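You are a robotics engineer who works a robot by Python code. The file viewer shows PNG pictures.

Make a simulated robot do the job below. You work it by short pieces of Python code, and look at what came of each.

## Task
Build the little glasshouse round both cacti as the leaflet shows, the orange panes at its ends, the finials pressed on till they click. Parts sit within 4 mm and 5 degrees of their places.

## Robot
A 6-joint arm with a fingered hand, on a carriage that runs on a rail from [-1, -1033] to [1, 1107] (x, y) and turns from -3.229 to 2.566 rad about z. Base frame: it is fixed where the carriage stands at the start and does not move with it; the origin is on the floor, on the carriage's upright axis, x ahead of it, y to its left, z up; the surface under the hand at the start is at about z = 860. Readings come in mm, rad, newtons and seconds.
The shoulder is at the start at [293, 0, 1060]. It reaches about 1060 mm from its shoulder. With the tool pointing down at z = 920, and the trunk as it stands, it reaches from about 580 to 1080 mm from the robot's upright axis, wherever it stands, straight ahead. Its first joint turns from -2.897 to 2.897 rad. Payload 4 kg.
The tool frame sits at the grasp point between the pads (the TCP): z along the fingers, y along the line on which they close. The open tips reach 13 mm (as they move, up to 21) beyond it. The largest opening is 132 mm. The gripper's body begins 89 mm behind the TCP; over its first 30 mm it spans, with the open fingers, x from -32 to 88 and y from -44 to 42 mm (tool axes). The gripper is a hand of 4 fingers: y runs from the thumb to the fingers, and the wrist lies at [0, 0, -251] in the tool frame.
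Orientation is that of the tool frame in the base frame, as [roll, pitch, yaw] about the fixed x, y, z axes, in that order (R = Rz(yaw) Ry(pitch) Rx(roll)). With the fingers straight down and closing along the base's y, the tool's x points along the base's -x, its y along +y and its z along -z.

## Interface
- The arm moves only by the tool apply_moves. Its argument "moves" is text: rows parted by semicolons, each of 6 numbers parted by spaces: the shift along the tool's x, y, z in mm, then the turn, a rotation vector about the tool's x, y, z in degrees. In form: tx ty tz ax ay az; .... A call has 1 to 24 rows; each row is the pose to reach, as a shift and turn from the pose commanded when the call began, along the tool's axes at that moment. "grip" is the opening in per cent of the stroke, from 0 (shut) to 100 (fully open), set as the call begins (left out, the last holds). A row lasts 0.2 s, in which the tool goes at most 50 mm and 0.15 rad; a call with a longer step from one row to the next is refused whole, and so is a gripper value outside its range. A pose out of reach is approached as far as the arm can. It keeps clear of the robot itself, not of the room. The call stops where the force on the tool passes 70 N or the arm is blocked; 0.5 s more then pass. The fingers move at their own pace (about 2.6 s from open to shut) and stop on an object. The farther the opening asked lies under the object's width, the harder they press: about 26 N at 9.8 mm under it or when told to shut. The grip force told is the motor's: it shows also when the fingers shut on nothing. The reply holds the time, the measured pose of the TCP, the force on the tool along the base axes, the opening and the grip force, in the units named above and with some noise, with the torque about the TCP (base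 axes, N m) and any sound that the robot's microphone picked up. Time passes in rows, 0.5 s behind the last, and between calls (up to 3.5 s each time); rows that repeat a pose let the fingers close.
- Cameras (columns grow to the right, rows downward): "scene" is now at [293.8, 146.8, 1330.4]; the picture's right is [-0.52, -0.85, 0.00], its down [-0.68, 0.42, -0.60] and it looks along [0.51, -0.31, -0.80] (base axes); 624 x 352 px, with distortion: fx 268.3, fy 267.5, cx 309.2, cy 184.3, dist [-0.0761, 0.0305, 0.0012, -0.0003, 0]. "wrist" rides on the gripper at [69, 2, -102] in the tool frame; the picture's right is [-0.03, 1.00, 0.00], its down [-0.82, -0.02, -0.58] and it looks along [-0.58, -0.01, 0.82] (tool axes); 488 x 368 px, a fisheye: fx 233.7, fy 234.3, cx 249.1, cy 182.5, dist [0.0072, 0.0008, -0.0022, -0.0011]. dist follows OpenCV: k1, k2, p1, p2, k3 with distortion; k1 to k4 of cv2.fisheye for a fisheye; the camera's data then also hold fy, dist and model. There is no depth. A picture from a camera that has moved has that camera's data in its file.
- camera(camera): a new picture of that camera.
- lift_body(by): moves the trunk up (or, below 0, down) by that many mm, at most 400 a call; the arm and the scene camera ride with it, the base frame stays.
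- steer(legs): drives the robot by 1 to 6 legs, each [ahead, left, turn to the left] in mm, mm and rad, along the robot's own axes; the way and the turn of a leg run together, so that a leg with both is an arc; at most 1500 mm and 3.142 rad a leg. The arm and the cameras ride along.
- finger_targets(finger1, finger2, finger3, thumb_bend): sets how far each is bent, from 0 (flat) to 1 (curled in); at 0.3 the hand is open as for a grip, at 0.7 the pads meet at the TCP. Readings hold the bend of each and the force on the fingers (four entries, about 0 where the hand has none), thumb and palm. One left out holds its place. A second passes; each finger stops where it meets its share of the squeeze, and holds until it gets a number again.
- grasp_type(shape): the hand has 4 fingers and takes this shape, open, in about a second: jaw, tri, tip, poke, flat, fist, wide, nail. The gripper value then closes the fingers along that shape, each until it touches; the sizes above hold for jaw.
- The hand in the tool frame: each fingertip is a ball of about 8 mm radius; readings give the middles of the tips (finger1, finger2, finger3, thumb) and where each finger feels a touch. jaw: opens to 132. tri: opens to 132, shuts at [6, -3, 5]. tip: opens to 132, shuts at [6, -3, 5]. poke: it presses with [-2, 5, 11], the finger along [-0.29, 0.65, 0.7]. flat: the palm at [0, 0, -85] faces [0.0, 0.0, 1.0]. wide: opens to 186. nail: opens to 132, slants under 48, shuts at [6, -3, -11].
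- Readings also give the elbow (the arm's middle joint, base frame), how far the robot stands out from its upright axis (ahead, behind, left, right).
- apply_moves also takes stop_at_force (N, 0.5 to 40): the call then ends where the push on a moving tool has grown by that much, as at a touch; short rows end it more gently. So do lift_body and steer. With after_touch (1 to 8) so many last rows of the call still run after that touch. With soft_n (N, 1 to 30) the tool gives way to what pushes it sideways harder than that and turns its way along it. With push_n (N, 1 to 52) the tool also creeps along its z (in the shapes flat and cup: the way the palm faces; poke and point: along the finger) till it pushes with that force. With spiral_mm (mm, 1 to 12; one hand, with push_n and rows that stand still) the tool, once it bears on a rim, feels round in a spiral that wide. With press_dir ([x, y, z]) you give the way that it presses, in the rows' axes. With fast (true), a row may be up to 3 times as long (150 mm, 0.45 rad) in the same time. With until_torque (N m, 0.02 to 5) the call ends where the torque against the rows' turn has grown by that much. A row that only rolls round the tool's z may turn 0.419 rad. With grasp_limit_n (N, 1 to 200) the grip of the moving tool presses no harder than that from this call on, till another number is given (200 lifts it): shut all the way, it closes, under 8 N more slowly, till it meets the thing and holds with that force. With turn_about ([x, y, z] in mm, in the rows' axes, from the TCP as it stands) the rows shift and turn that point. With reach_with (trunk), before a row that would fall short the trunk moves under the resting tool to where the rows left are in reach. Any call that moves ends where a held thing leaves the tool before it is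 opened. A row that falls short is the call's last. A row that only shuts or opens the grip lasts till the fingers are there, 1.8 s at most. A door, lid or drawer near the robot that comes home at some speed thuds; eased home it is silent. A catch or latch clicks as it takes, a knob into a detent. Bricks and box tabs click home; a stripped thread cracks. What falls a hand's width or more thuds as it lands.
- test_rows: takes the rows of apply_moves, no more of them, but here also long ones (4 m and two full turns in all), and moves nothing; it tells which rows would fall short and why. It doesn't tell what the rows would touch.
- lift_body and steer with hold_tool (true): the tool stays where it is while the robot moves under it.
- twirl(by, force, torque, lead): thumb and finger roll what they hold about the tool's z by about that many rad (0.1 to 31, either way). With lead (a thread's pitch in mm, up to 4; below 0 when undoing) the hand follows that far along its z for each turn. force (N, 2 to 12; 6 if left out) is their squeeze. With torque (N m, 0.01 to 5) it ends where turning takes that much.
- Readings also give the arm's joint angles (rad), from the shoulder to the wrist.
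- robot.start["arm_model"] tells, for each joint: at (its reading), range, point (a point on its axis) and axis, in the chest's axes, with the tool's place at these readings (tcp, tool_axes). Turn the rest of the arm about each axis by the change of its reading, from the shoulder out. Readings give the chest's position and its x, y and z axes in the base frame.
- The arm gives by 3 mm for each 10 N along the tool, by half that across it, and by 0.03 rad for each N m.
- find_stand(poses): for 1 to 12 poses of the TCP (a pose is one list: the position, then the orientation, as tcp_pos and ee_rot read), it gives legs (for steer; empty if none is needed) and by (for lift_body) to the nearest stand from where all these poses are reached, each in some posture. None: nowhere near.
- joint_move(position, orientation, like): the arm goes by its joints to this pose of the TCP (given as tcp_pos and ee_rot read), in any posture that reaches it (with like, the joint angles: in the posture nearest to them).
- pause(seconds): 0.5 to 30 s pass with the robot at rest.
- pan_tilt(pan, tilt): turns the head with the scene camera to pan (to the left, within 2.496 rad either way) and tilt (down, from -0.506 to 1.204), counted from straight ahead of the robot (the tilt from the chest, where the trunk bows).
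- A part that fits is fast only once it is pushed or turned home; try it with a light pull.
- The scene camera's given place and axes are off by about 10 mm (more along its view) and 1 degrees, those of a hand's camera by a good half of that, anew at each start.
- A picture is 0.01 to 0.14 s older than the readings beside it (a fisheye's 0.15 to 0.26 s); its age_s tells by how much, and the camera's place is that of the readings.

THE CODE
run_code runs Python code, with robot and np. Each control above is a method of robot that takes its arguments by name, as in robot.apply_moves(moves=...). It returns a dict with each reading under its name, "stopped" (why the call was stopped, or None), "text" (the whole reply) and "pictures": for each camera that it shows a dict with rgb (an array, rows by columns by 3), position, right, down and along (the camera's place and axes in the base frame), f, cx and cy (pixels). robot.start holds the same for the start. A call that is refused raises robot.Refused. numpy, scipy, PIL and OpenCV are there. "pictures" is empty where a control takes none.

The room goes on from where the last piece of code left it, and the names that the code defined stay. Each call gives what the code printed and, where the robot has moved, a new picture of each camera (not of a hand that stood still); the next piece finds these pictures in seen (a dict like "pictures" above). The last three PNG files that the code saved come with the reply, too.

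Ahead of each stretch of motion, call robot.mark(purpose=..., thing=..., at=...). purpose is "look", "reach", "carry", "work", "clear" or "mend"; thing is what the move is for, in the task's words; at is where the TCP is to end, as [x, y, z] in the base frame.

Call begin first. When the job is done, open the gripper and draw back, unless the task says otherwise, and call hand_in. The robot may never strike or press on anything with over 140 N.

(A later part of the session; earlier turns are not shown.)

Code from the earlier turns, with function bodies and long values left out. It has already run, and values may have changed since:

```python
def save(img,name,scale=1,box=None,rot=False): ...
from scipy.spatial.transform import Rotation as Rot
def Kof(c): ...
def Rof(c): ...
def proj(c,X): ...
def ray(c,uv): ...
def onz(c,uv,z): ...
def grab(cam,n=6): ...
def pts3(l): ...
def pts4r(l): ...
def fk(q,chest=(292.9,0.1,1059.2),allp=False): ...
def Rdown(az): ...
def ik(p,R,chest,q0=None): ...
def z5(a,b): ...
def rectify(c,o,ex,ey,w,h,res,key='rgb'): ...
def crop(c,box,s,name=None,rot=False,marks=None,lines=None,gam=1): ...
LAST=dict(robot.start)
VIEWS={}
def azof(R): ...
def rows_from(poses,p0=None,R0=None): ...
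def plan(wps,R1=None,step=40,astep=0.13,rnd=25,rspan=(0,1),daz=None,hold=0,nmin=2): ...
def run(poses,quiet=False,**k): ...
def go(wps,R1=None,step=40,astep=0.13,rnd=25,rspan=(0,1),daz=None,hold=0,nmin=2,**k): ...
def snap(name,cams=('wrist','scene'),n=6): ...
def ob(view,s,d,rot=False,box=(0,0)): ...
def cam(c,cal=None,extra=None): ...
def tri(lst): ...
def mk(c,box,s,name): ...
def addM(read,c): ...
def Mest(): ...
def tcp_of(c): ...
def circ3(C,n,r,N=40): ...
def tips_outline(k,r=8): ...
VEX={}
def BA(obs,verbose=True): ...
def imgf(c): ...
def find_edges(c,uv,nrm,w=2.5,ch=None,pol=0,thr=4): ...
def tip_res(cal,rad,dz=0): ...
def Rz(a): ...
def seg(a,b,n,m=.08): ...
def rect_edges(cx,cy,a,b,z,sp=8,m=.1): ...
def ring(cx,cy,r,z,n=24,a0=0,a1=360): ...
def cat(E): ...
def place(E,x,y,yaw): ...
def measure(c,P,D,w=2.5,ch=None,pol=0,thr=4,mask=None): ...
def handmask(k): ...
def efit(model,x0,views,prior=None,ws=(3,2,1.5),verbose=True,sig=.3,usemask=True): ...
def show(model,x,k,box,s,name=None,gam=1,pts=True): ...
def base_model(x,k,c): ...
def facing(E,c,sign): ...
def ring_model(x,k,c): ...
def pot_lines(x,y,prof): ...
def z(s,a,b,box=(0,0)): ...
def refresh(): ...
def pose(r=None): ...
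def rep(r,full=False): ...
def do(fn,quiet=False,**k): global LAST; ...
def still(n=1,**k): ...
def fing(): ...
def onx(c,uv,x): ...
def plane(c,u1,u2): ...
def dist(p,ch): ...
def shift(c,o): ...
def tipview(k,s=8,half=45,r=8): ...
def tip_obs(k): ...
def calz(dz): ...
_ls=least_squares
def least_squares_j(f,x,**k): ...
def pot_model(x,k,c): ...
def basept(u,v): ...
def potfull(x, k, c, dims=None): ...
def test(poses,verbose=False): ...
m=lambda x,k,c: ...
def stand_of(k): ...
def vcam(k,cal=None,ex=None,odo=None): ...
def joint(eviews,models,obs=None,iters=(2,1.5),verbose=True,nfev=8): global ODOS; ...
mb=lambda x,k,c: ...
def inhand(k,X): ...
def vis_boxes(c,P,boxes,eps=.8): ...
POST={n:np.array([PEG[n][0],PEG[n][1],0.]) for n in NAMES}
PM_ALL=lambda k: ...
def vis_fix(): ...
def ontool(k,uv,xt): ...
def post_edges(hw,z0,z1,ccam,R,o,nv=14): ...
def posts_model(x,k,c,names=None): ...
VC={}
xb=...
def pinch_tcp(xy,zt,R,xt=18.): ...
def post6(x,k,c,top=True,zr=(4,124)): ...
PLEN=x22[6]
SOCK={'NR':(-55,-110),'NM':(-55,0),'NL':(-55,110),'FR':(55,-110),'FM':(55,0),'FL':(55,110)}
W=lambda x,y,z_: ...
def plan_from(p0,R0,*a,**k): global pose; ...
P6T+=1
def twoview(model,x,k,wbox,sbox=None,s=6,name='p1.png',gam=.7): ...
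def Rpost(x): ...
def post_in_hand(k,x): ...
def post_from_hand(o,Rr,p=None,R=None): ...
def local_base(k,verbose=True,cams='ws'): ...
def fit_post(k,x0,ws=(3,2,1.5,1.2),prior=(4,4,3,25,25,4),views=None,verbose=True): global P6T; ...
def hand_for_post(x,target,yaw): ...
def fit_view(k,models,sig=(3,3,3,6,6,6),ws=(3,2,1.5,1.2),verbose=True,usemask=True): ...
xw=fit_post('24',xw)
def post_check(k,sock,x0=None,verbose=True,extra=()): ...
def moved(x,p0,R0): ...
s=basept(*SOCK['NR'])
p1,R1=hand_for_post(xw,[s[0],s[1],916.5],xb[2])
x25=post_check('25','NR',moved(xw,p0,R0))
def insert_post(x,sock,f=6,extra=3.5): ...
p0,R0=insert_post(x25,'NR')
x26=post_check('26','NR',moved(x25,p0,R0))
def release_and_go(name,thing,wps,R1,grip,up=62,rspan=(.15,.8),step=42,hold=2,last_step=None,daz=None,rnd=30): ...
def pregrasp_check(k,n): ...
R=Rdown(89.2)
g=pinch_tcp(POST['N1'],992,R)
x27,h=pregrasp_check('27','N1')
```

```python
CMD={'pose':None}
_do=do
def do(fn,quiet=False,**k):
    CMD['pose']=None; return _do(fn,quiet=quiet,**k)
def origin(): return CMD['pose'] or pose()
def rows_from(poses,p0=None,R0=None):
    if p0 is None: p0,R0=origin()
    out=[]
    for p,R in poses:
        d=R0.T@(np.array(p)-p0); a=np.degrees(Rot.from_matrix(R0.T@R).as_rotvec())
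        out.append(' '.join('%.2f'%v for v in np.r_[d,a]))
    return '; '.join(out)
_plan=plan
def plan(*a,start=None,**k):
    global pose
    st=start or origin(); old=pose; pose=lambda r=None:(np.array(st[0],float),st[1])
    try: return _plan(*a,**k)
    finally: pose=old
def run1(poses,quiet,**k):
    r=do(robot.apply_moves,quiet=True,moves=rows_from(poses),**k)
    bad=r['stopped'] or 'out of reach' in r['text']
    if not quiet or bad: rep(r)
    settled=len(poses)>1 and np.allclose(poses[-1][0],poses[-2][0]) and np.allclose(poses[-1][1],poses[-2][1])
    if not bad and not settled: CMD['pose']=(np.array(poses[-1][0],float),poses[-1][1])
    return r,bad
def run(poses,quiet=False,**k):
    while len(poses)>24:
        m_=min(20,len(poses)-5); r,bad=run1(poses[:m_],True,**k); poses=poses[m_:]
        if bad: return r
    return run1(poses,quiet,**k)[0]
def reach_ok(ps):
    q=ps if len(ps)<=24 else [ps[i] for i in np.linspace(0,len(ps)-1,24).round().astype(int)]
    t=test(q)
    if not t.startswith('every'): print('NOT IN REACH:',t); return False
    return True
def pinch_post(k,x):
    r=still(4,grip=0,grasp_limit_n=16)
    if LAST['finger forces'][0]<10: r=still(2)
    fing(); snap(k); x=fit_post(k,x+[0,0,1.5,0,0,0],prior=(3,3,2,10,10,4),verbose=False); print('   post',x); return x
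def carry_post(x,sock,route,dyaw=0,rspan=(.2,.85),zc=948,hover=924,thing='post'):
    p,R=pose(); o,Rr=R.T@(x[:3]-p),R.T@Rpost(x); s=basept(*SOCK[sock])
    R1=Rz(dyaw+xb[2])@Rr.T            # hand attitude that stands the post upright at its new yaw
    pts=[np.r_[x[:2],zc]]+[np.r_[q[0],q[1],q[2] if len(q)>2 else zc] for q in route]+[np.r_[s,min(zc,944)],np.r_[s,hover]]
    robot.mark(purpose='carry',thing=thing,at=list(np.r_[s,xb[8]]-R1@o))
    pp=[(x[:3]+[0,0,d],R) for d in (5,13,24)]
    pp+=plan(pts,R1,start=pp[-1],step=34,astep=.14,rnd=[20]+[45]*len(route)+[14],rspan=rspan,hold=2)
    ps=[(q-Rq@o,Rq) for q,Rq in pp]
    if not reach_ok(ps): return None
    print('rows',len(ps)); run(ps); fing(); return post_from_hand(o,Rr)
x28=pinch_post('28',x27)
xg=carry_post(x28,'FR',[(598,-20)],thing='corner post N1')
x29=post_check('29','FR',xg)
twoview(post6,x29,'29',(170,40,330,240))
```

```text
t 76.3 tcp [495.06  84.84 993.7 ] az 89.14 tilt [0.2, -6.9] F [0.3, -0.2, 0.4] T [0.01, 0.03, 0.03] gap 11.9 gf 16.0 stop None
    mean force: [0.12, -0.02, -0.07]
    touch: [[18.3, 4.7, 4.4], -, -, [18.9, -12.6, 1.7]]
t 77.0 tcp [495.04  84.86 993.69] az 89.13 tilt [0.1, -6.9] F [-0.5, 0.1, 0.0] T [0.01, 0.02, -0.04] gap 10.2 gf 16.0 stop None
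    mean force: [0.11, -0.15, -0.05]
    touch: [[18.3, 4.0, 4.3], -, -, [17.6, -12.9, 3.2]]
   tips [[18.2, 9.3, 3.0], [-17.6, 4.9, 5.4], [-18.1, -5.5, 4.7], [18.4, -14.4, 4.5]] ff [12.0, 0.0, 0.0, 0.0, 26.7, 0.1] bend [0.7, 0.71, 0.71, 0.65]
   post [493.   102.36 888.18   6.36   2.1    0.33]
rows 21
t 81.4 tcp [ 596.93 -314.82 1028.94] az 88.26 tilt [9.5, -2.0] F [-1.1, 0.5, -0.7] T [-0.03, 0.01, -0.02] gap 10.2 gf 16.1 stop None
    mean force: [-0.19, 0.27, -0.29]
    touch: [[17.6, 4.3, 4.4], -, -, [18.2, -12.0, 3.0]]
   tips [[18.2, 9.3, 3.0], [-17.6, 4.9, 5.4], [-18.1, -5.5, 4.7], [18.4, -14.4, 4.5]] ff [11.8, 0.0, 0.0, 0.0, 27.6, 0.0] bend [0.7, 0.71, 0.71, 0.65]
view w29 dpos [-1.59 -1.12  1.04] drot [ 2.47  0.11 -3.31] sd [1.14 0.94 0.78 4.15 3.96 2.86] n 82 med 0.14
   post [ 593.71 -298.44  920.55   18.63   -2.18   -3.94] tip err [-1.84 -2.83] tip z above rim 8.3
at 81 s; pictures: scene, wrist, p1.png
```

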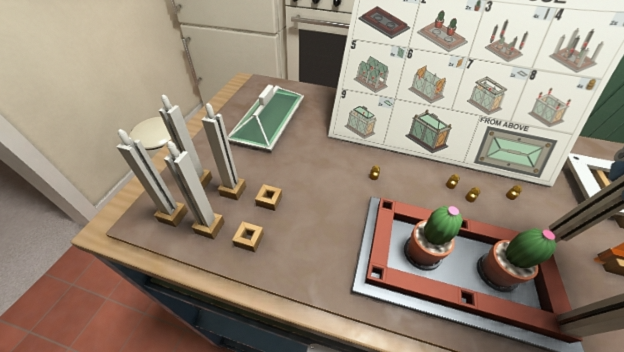

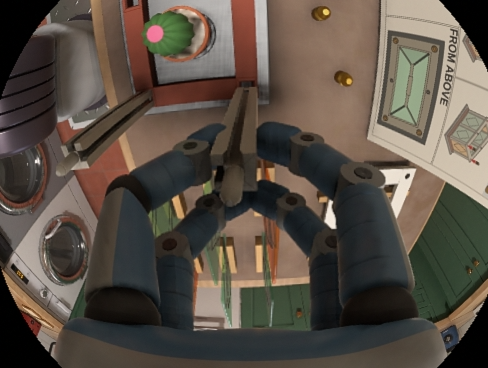

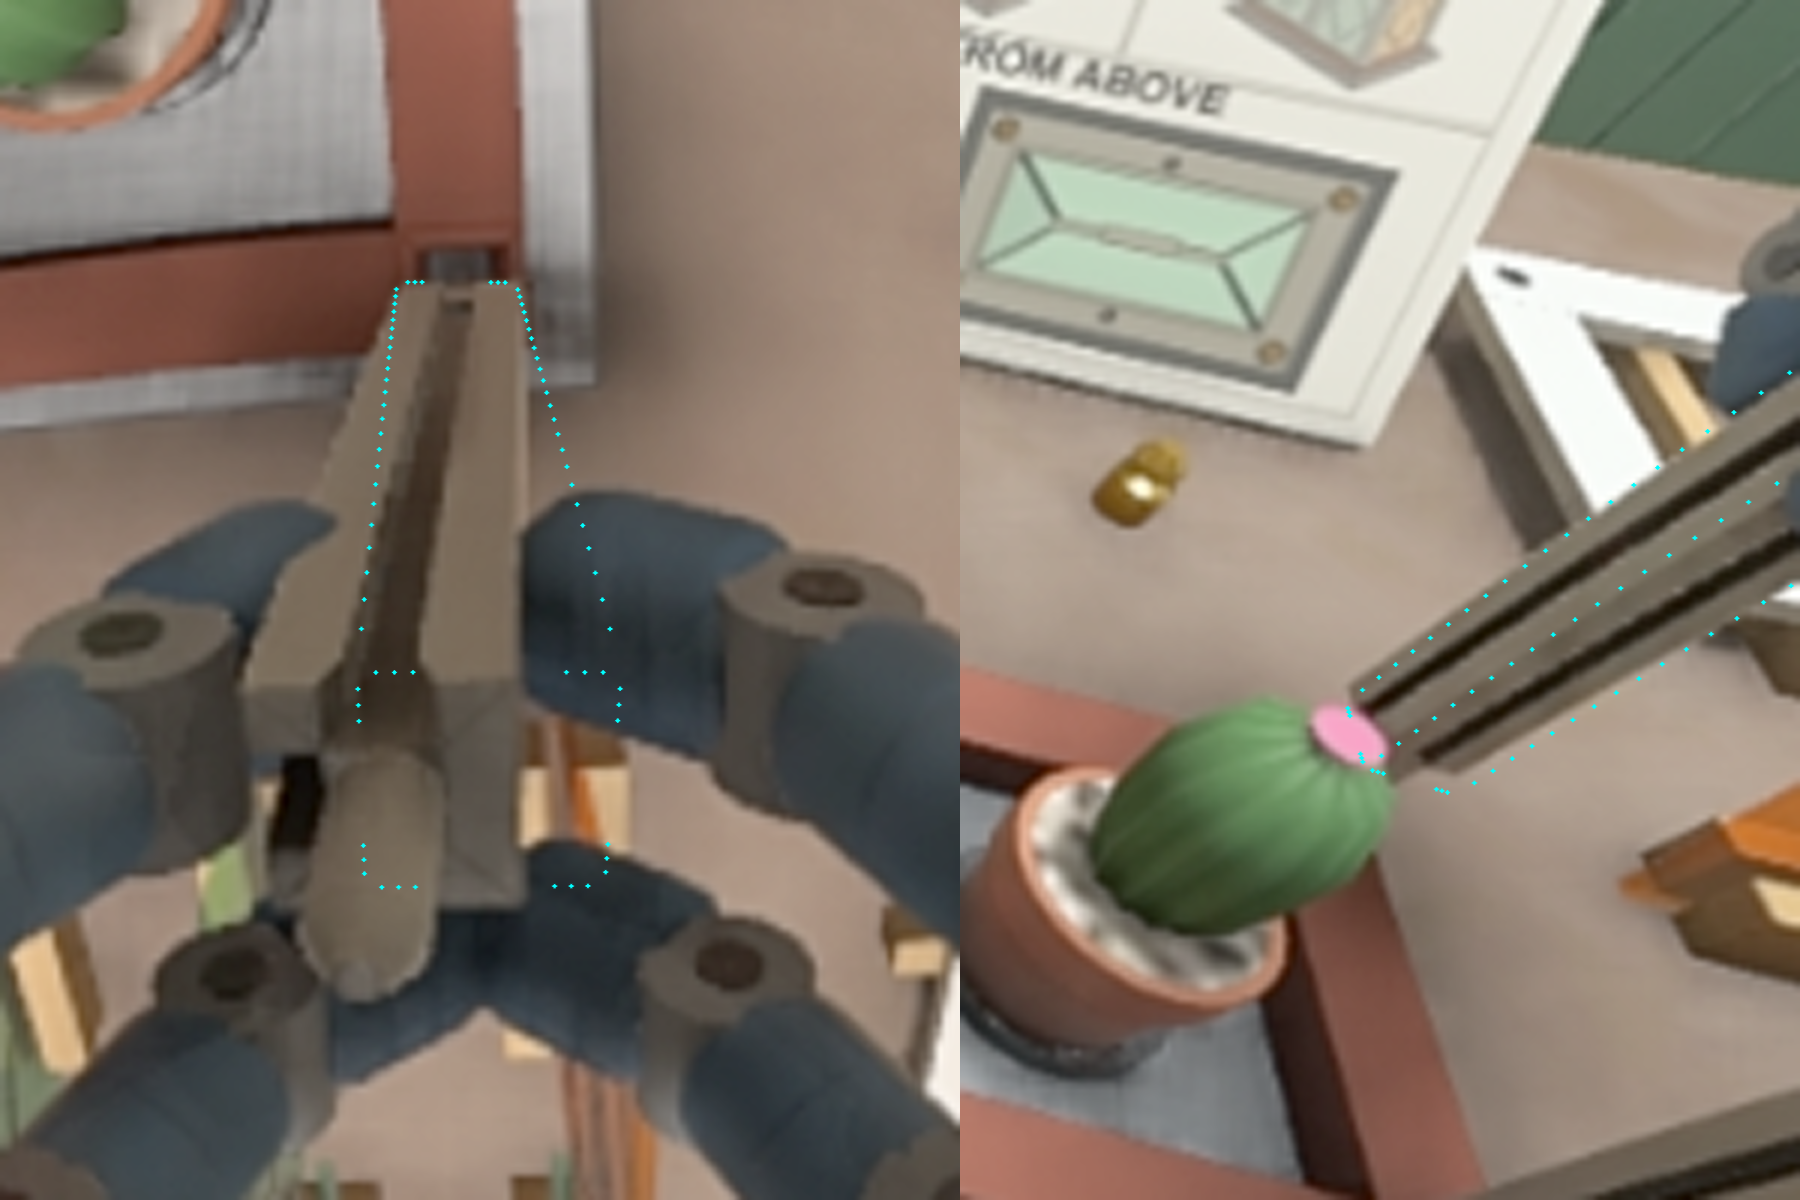

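```python
def post_pnp(k,pts,x0,box=(170,40),s=6):
    c=vcam('w'+k); uv=np.array([z(s,*p,box) for p in pts])
    azr=round((azof(tcp_of(VIEWS['w'+k])[1])-90)/90)*90
    L=np.array([(-9,9,PLEN),(9,9,PLEN),(9,-9,PLEN),(-9,-9,PLEN),(-9,9,0),(9,9,0)])@Rz(azr).T
    s_=_ls(lambda x:(proj(c,L@Rpost(x).T+x[:3])-uv).ravel(),x0); print('pnp',s_.x,np.abs(s_.fun).max()); return s_.x
x29=post_pnp('29',[(245,686),(523,680),(525,908),(272,905),(398,283),(518,282)],x29)
x29=fit_post('29',x29,ws=(2,1.5,1.2)); xs=fit_post('29',x29,views=['s29'],prior=(1,1,1,5,5,1),ws=(2,1.5,1.2))
twoview(post6,x29,'29',(170,40,330,240))
```

```text
pnp [ 594.37 -297.54  925.55  -36.85    7.76   -1.89] 0.37493970815728517
fit [ 595.04 -296.84  928.51  -40.77   16.82   -2.76] 
 sd [0.12 0.14 0.34 1.13 1.59 0.38] n 71 med px 0.18
fit [ 596.23 -297.42  928.2   -41.8     4.02   -0.42] 
 sd [0.84 0.88 0.93 5.31 6.68 0.63] n 54 med px 0.18
at 81 s; pictures: p1.png
```

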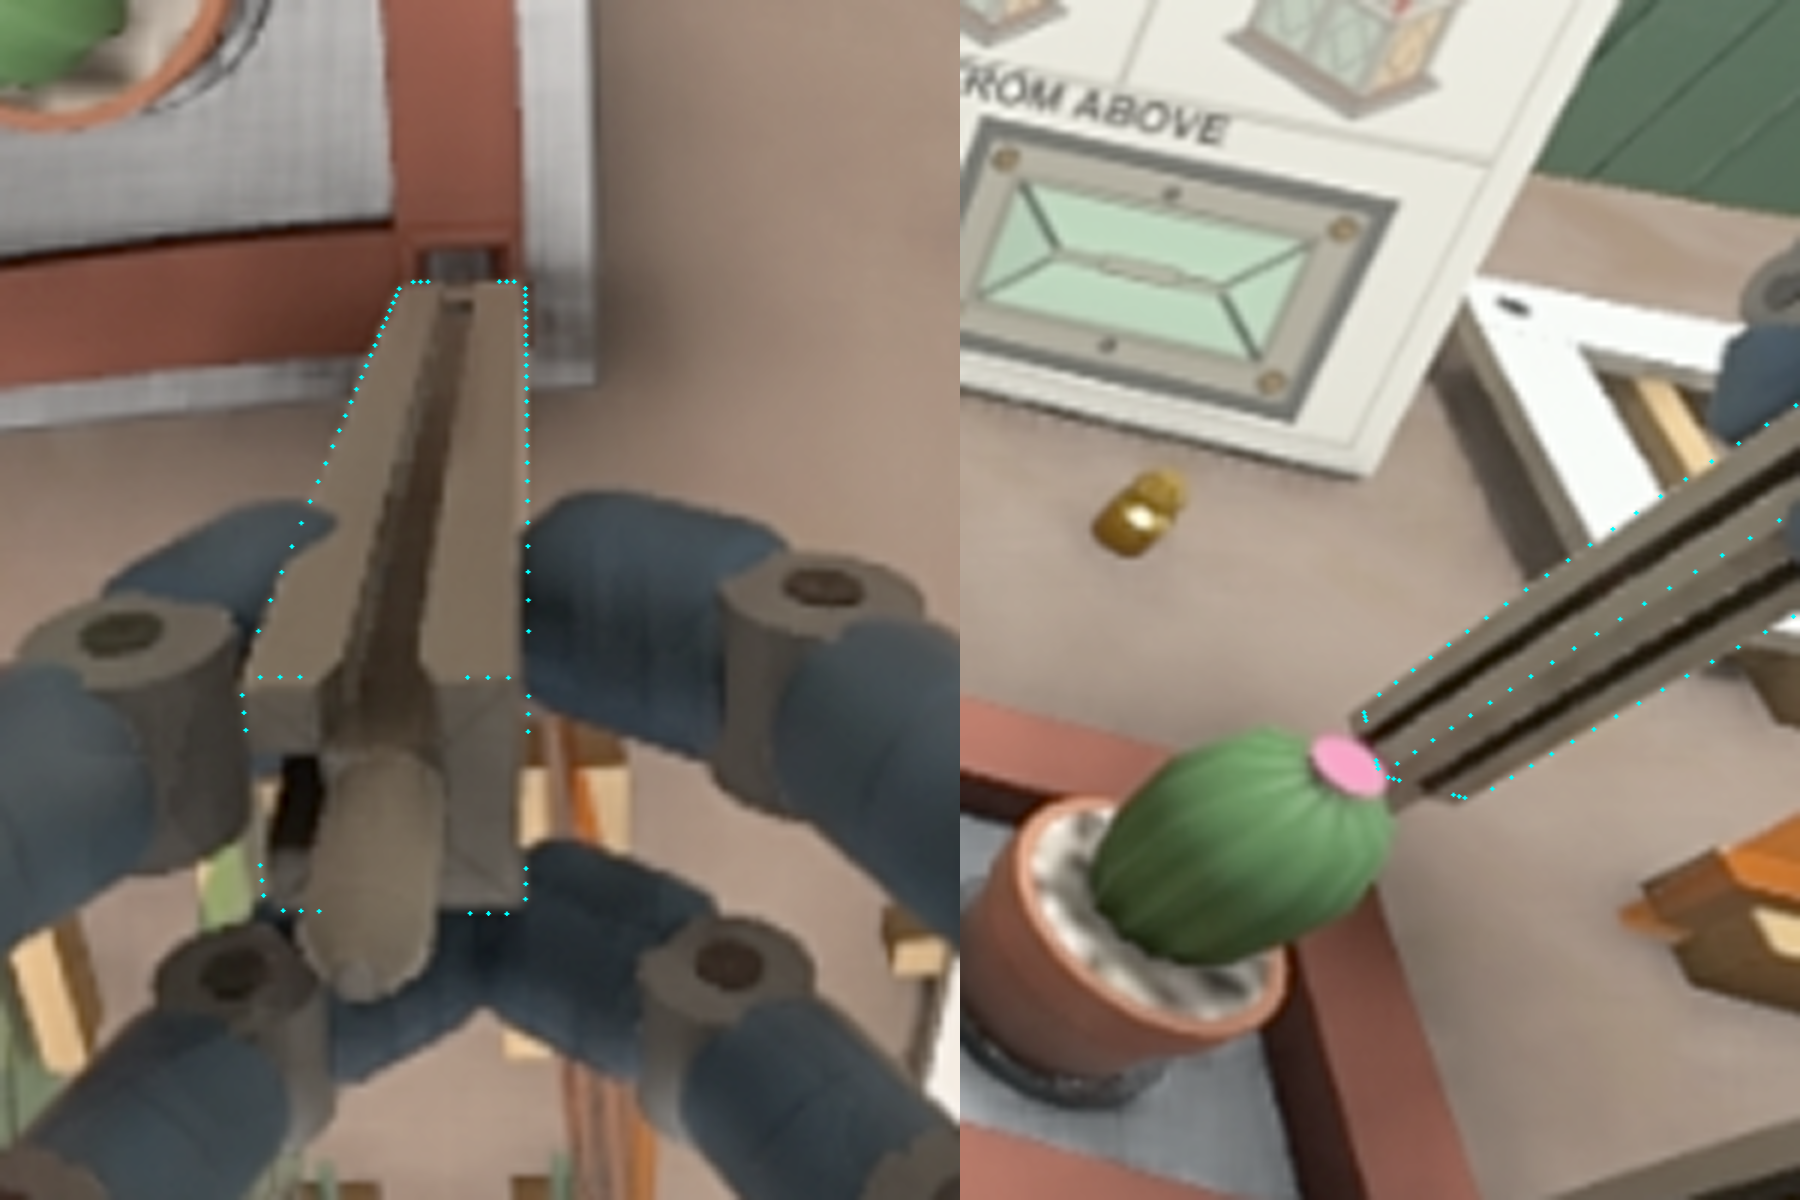

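```python
def post6(x,k,c,top=True,zr=(4,124)):
    R=Rot.from_rotvec([-x[4]/1000,x[3]/1000,0]).as_matrix()@Rz(x[5]); o=np.array(x[:3]); hw=9.; Ln=x[6] if len(x)>6 else PLEN
    if (k,P6T) not in VC: VC[k,P6T]=R.T@(c['position']-o)
    a=VC[k,P6T]; vis=[a[0]>9.5,a[1]>9.5,a[0]<-9.5,a[1]<-9.5]; big=[a[0]>22,a[1]>22,a[0]<-22,a[1]<-22]; C=[(hw,hw),(-hw,hw),(-hw,-hw),(hw,-hw)]; E=[]
    for i in range(4):
        j=(i+1)%4
        if (vis[i]!=vis[j]) or (big[i] and big[j]): E.append(seg(C[i]+(zr[0],),C[i]+(zr[1],),24,.01))
    for i in range(4):
        p,q=np.array(C[i-1]+(Ln,)),np.array(C[i]+(Ln,))
        if top and (big[i] or (k[0]=='w' and not vis[i])): E.append(seg(p,p+(q-p)*.28,4,.25)); E.append(seg(q-(q-p)*.28,q,4,.25))
        if big[i]:
            p=p-[0,0,Ln]; q=q-[0,0,Ln]; E.append(seg(p,p+(q-p)*.3,4,.3)); E.append(seg(q-(q-p)*.3,q,4,.3))
    P,D=cat(E); return [(P@R.T+o,D@R.T,dict(thr=2.))]
x29=fit_post('29',np.array([594.6,-297.4,926.5,-38,8,-1.8]),ws=(1.5,1.2),views=['w29','s29'])
def square_up(x,sock,zs=916.5):
    s=basept(*SOCK[sock]); p0,R0=pose(); yaw=xb[2]+90*round((x[5]-xb[2])/90)
    p1,R1=hand_for_post(x,[s[0],s[1],zs],yaw); print('   shift',p1-p0)
    go([p1],R1,step=8,hold=2); return moved(x,p0,R0)
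x30=post_check('30','FR',square_up(x29,'FR'))
twoview(post6,x30,'30',(170,40,330,240))
```

```text
fit [ 595.34 -296.79  927.21  -44.23   10.01   -1.03] 
 sd [0.12 0.15 0.25 1.15 1.94 0.3 ] n 138 med px 0.31
   shift [  4.64   0.27 -11.07]
t 82.5 tcp [ 600.95 -313.6  1018.23] az 88.78 tilt [-33.2, 6.9] F [-0.2, 1.0, -0.4] T [0.0, 0.03, 0.0] gap 10.2 gf 15.8 stop None
    mean force: [-0.12, -0.1, -0.57]
    touch: [[18.3, 4.6, 4.2], -, -, [18.2, -12.3, 3.1]]
view w30 dpos [-1.77  0.24  1.64] drot [ 1.3  -2.6  -5.29] sd [1.15 0.9  0.78 4.05 4.18 3.07] n 80 med 0.16
   post [ 594.9  -294.14  916.11   -5.32    0.27   -0.  ] tip err [-0.27  1.43] tip z above rim 3.9
at 83 s; pictures: scene, wrist, p1.png
```

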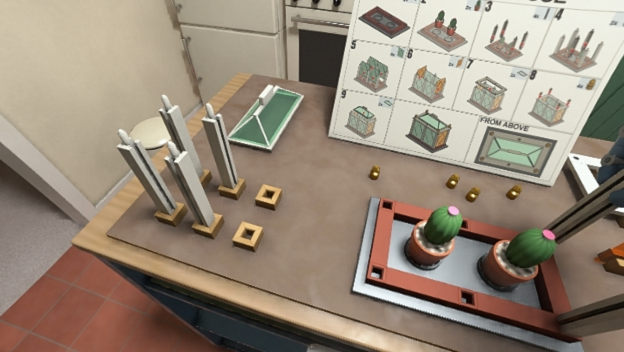

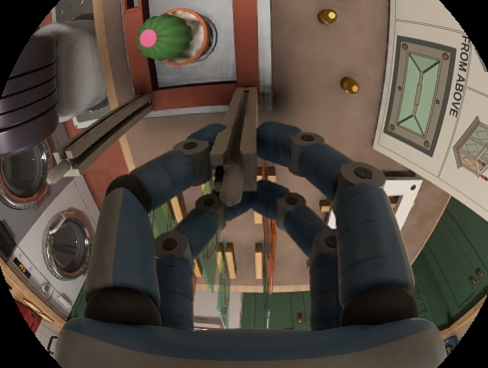

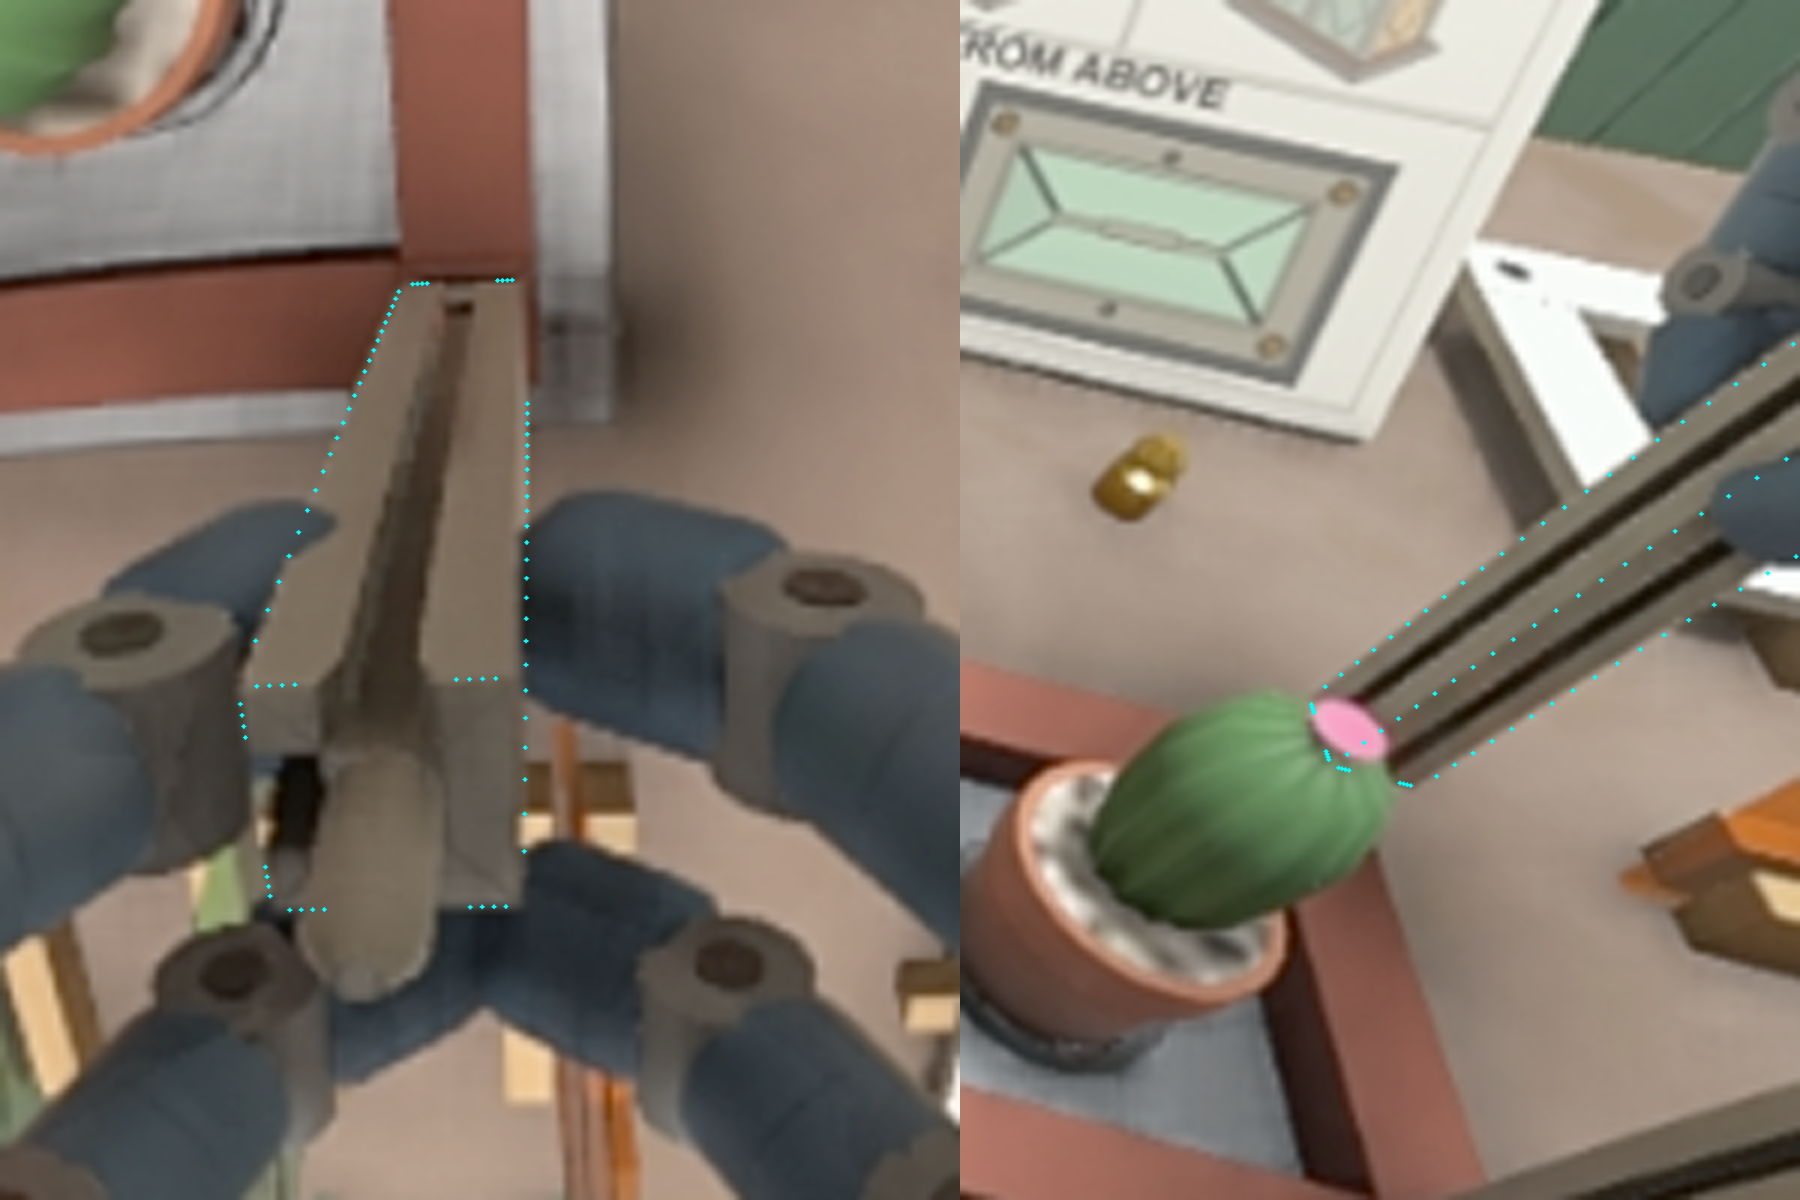

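```python
def insert_post(x,sock,f=6,extra=3.5):
    p,R=pose(); s=basept(*SOCK[sock]); tip=x[:3]-Rpost(x)@[0,0,16]; d=np.r_[s-tip[:2],0]; dz=x[2]-xb[8]
    robot.mark(purpose='work',thing='post into its socket',at=list(p+d-[0,0,dz]))
    zs=np.r_[1.5,np.linspace(1.5,dz+extra,int(np.ceil((dz+extra-1.5)/4.5))+1)[1:]]
    r=run([(p+d-[0,0,q],R) for q in zs],stop_at_force=f)
    print('   went down %.1f of %.1f'%(p[2]-pose()[0][2],dz)); return p,R
p0,R0=insert_post(x30,'FR'); fing()
x31=post_check('31','FR',moved(x30,p0,R0))
twoview(post6,x31,'31',(170,40,330,240))
```

```text
t 84.4 tcp [ 602.72 -313.85 1000.49] az 88.94 tilt [-32.9, 7.5] F [-0.1, -0.2, 0.9] T [-0.01, 0.03, 0.02] gap 10.3 gf 15.8 stop stopped in row 6: the force on the tool changed by as much as was asked; the commanded pose now lies on the row's line, as far along as the tool got
    touch: [[17.6, 4.5, 3.2], -, -, [17.9, -13.3, 3.2]]
    stopped in row 6: the force on the tool changed by as much as was asked; the commanded pose now lies on the row's line, as far along as the tool got
   went down 17.7 of 19.9
   tips [[18.2, 9.3, 3.0], [-17.6, 4.9, 5.4], [-18.1, -5.5, 4.7], [18.4, -14.4, 4.5]] ff [12.9, 0.0, 0.0, 0.0, 29.4, 0.0] bend [0.7, 0.71, 0.71, 0.65]
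view w31 dpos [-2.89 -0.4   1.43] drot [ 1.43 -1.36 -7.96] sd [1.4  0.82 0.8  3.89 5.53 3.47] n 73 med 0.17
   post [ 595.45 -294.29  897.49   -9.87  -10.87    0.43] tip err [0.36 1.46] tip z above rim -14.7
at 84 s; pictures: scene, wrist, p1.png
```

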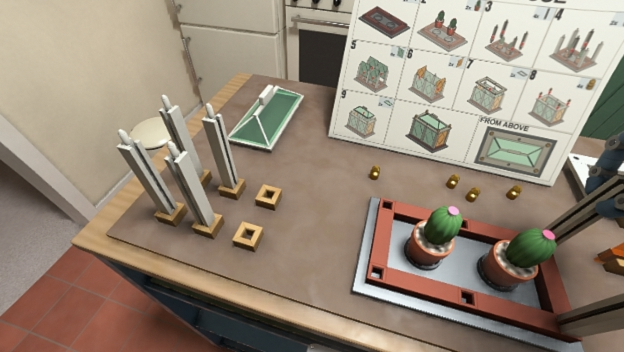

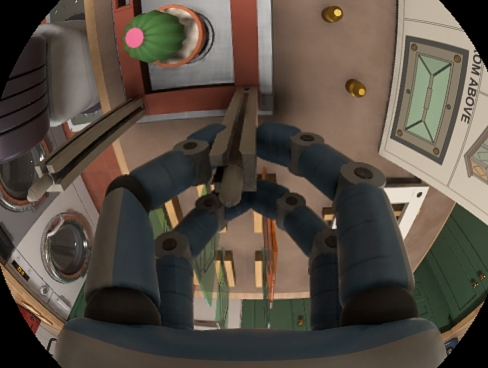

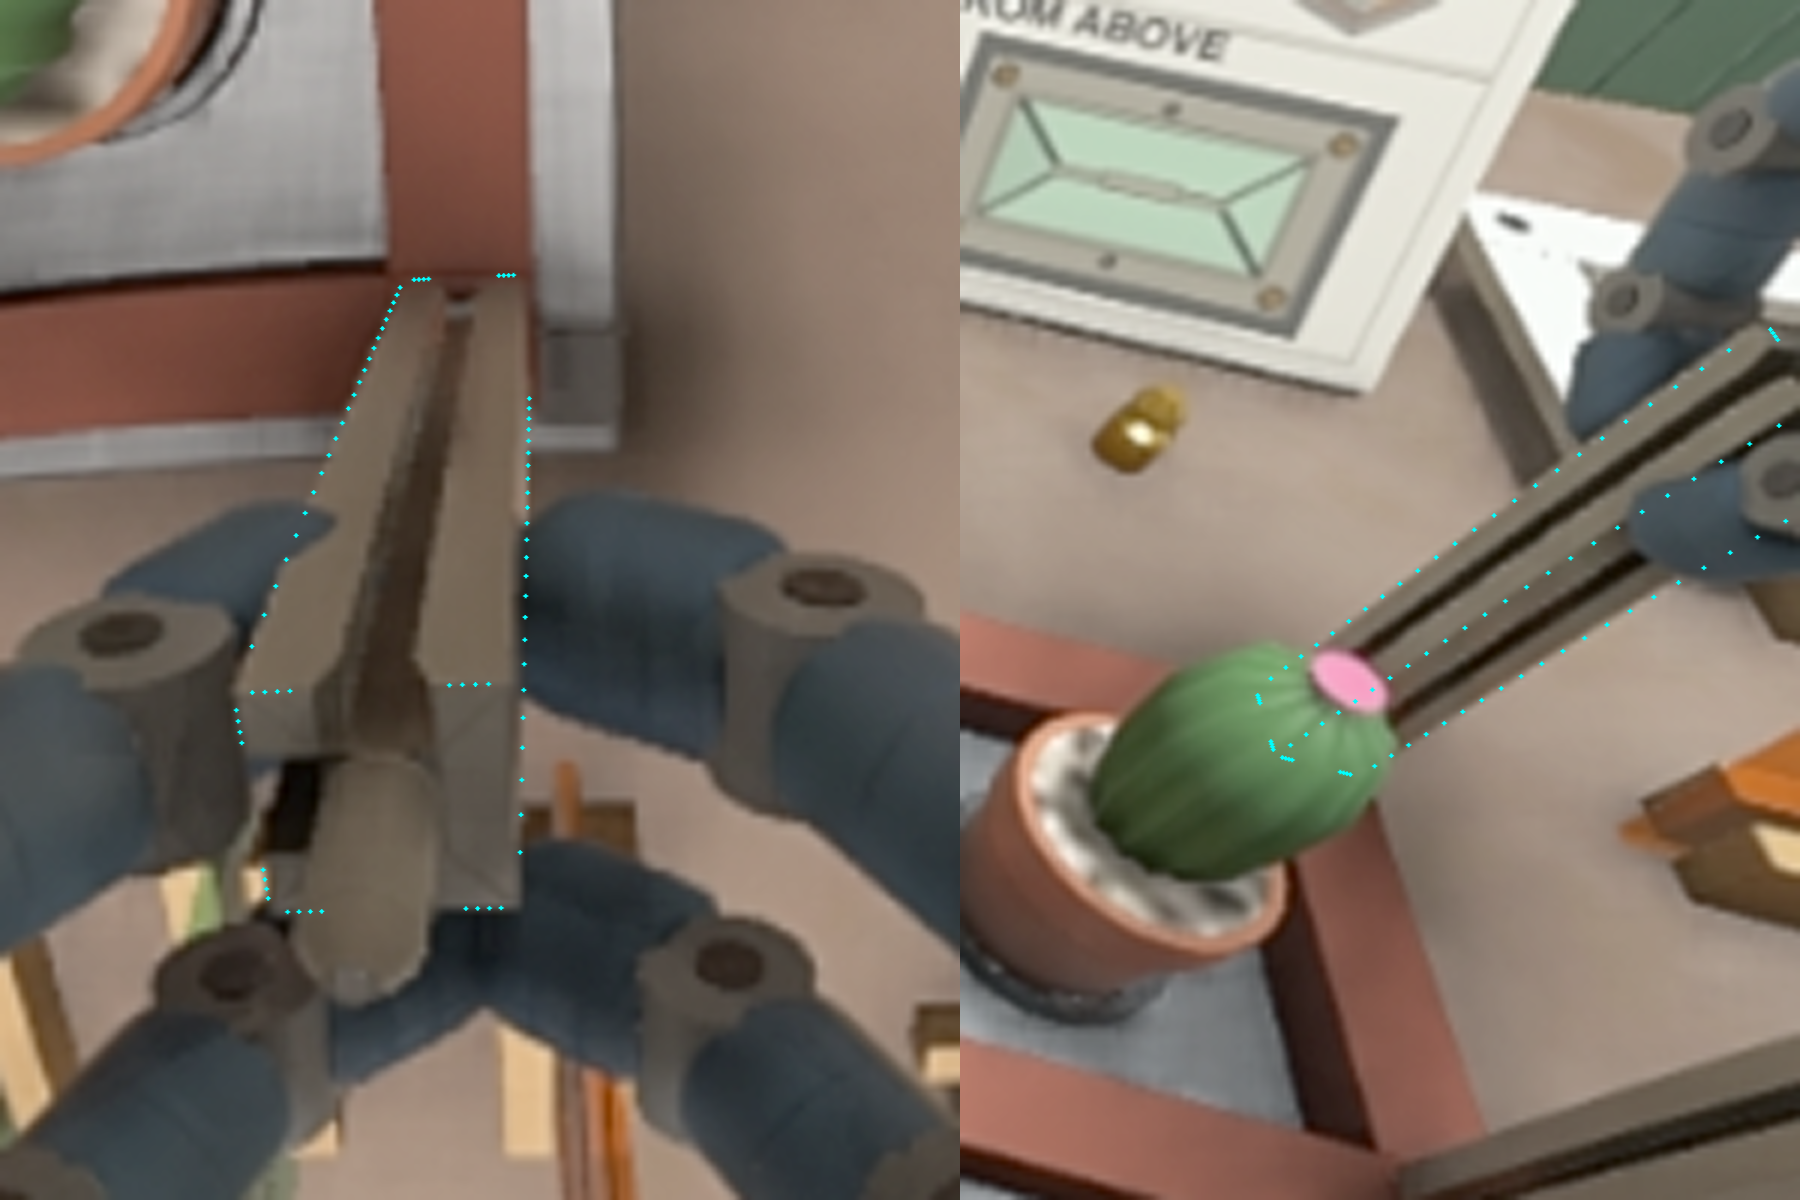

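```python
robot.mark(purpose='clear',thing='corner post N1',at=list(pose()[0]))
r=still(1,grip=30); fing()
x32=post_check('32','FR',x31)
twoview(post6,x32,'32',(170,40,330,240))
```

```text
t 86.1 tcp [ 602.61 -313.93 1000.15] az 88.93 tilt [-32.5, 6.7] F [-0.7, 0.4, 0.1] T [0.04, -0.03, 0.01] gap 44.8 gf 0.1 stop None
    mean force: [0.62, 0.15, 0.59]
   tips [[18.3, 27.0, 4.7], [-17.6, 27.2, 5.4], [-18.4, -28.0, 5.0], [18.0, -32.7, 5.7]] ff [0.0, 0.0, 0.0, 0.0, 0.0, 0.0] bend [0.59, 0.58, 0.58, 0.55]
view w32 dpos [-2.9   0.12  1.38] drot [-0.25 -1.14 -7.3 ] sd [1.44 0.82 0.79 3.84 5.55 3.77] n 72 med 0.18
   post [ 595.44 -294.23  898.03  -20.83   -7.95   -0.78] tip err [0.52 1.47] tip z above rim -14.2
at 86 s; pictures: scene, wrist, p1.png
```

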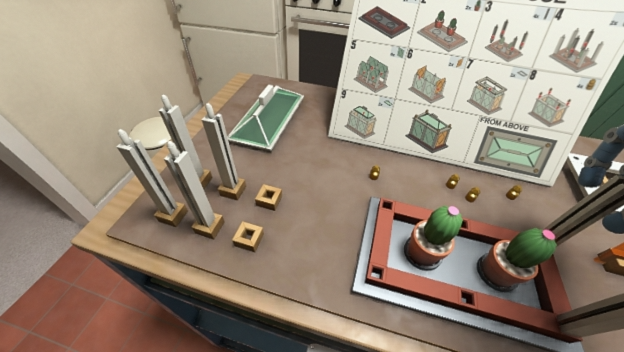

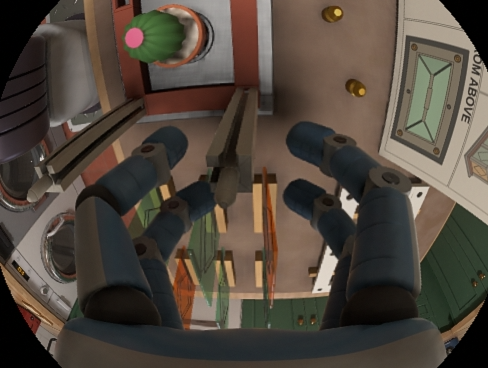

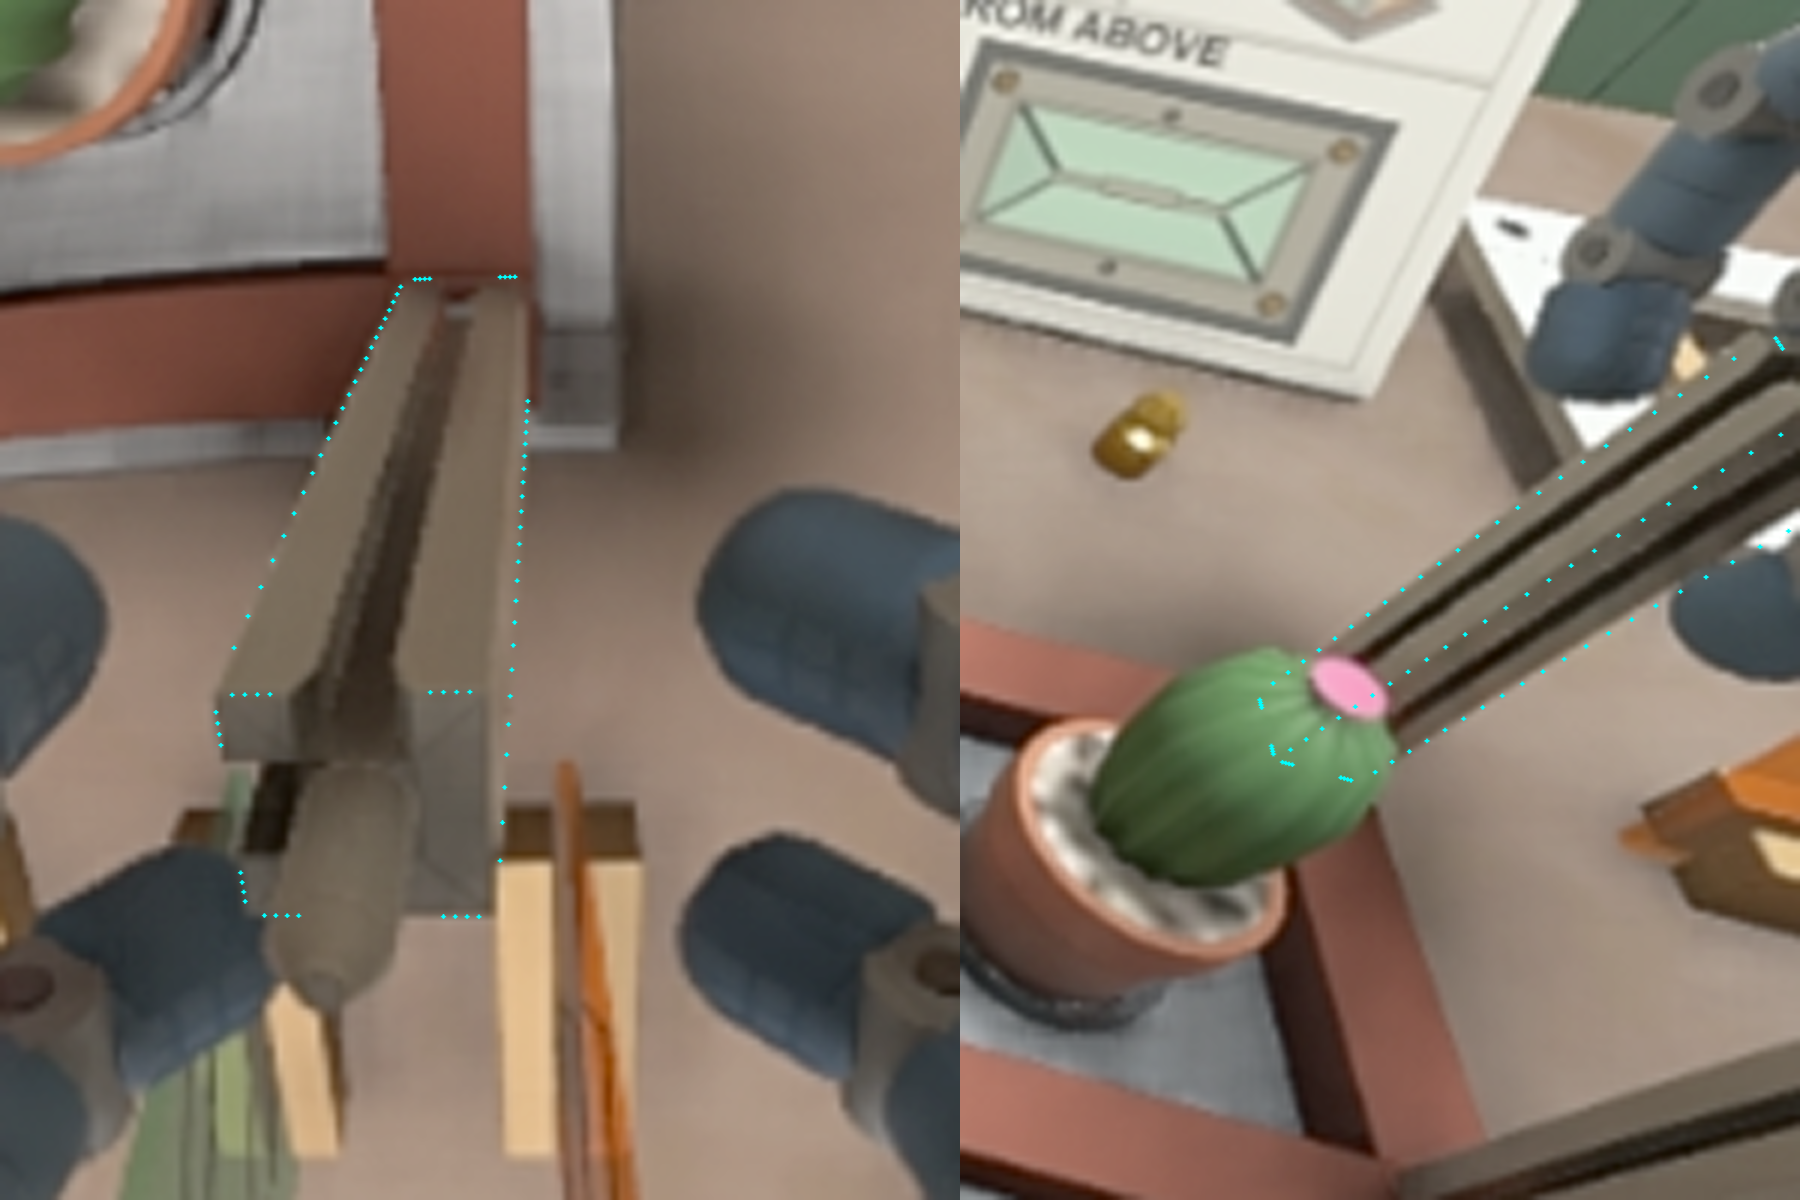

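```python
R=Rdown(89.2); g=pinch_tcp(POST['F2'],992,R); p,R0=pose()
robot.mark(purpose='reach',thing='corner post F2',at=list(g))
ps=plan([p+[-4,0,88],(g[0],g[1],1082),g],R,step=40,astep=.14,rnd=[22,28],rspan=(.12,.7),hold=2)
if reach_ok(ps): run(ps,grip=28)
x33,h=pregrasp_check('33','F2')
twoview(post6,x33,'33',(170,60,330,260))
```

```text
t 90.2 tcp [567.15 150.27 999.09] az 89.24 tilt [-5.3, -0.2] F [-0.5, 0.1, -0.2] T [-0.01, -0.02, -0.01] gap 37.7 gf 0.1 stop None
    mean force: [-0.06, -0.05, -0.18]
   post [569.32 169.4  886.13  -0.21   2.14  -1.68] in hand [19.16  1.96  6.94]
at 90 s; pictures: scene, wrist, p1.png
```

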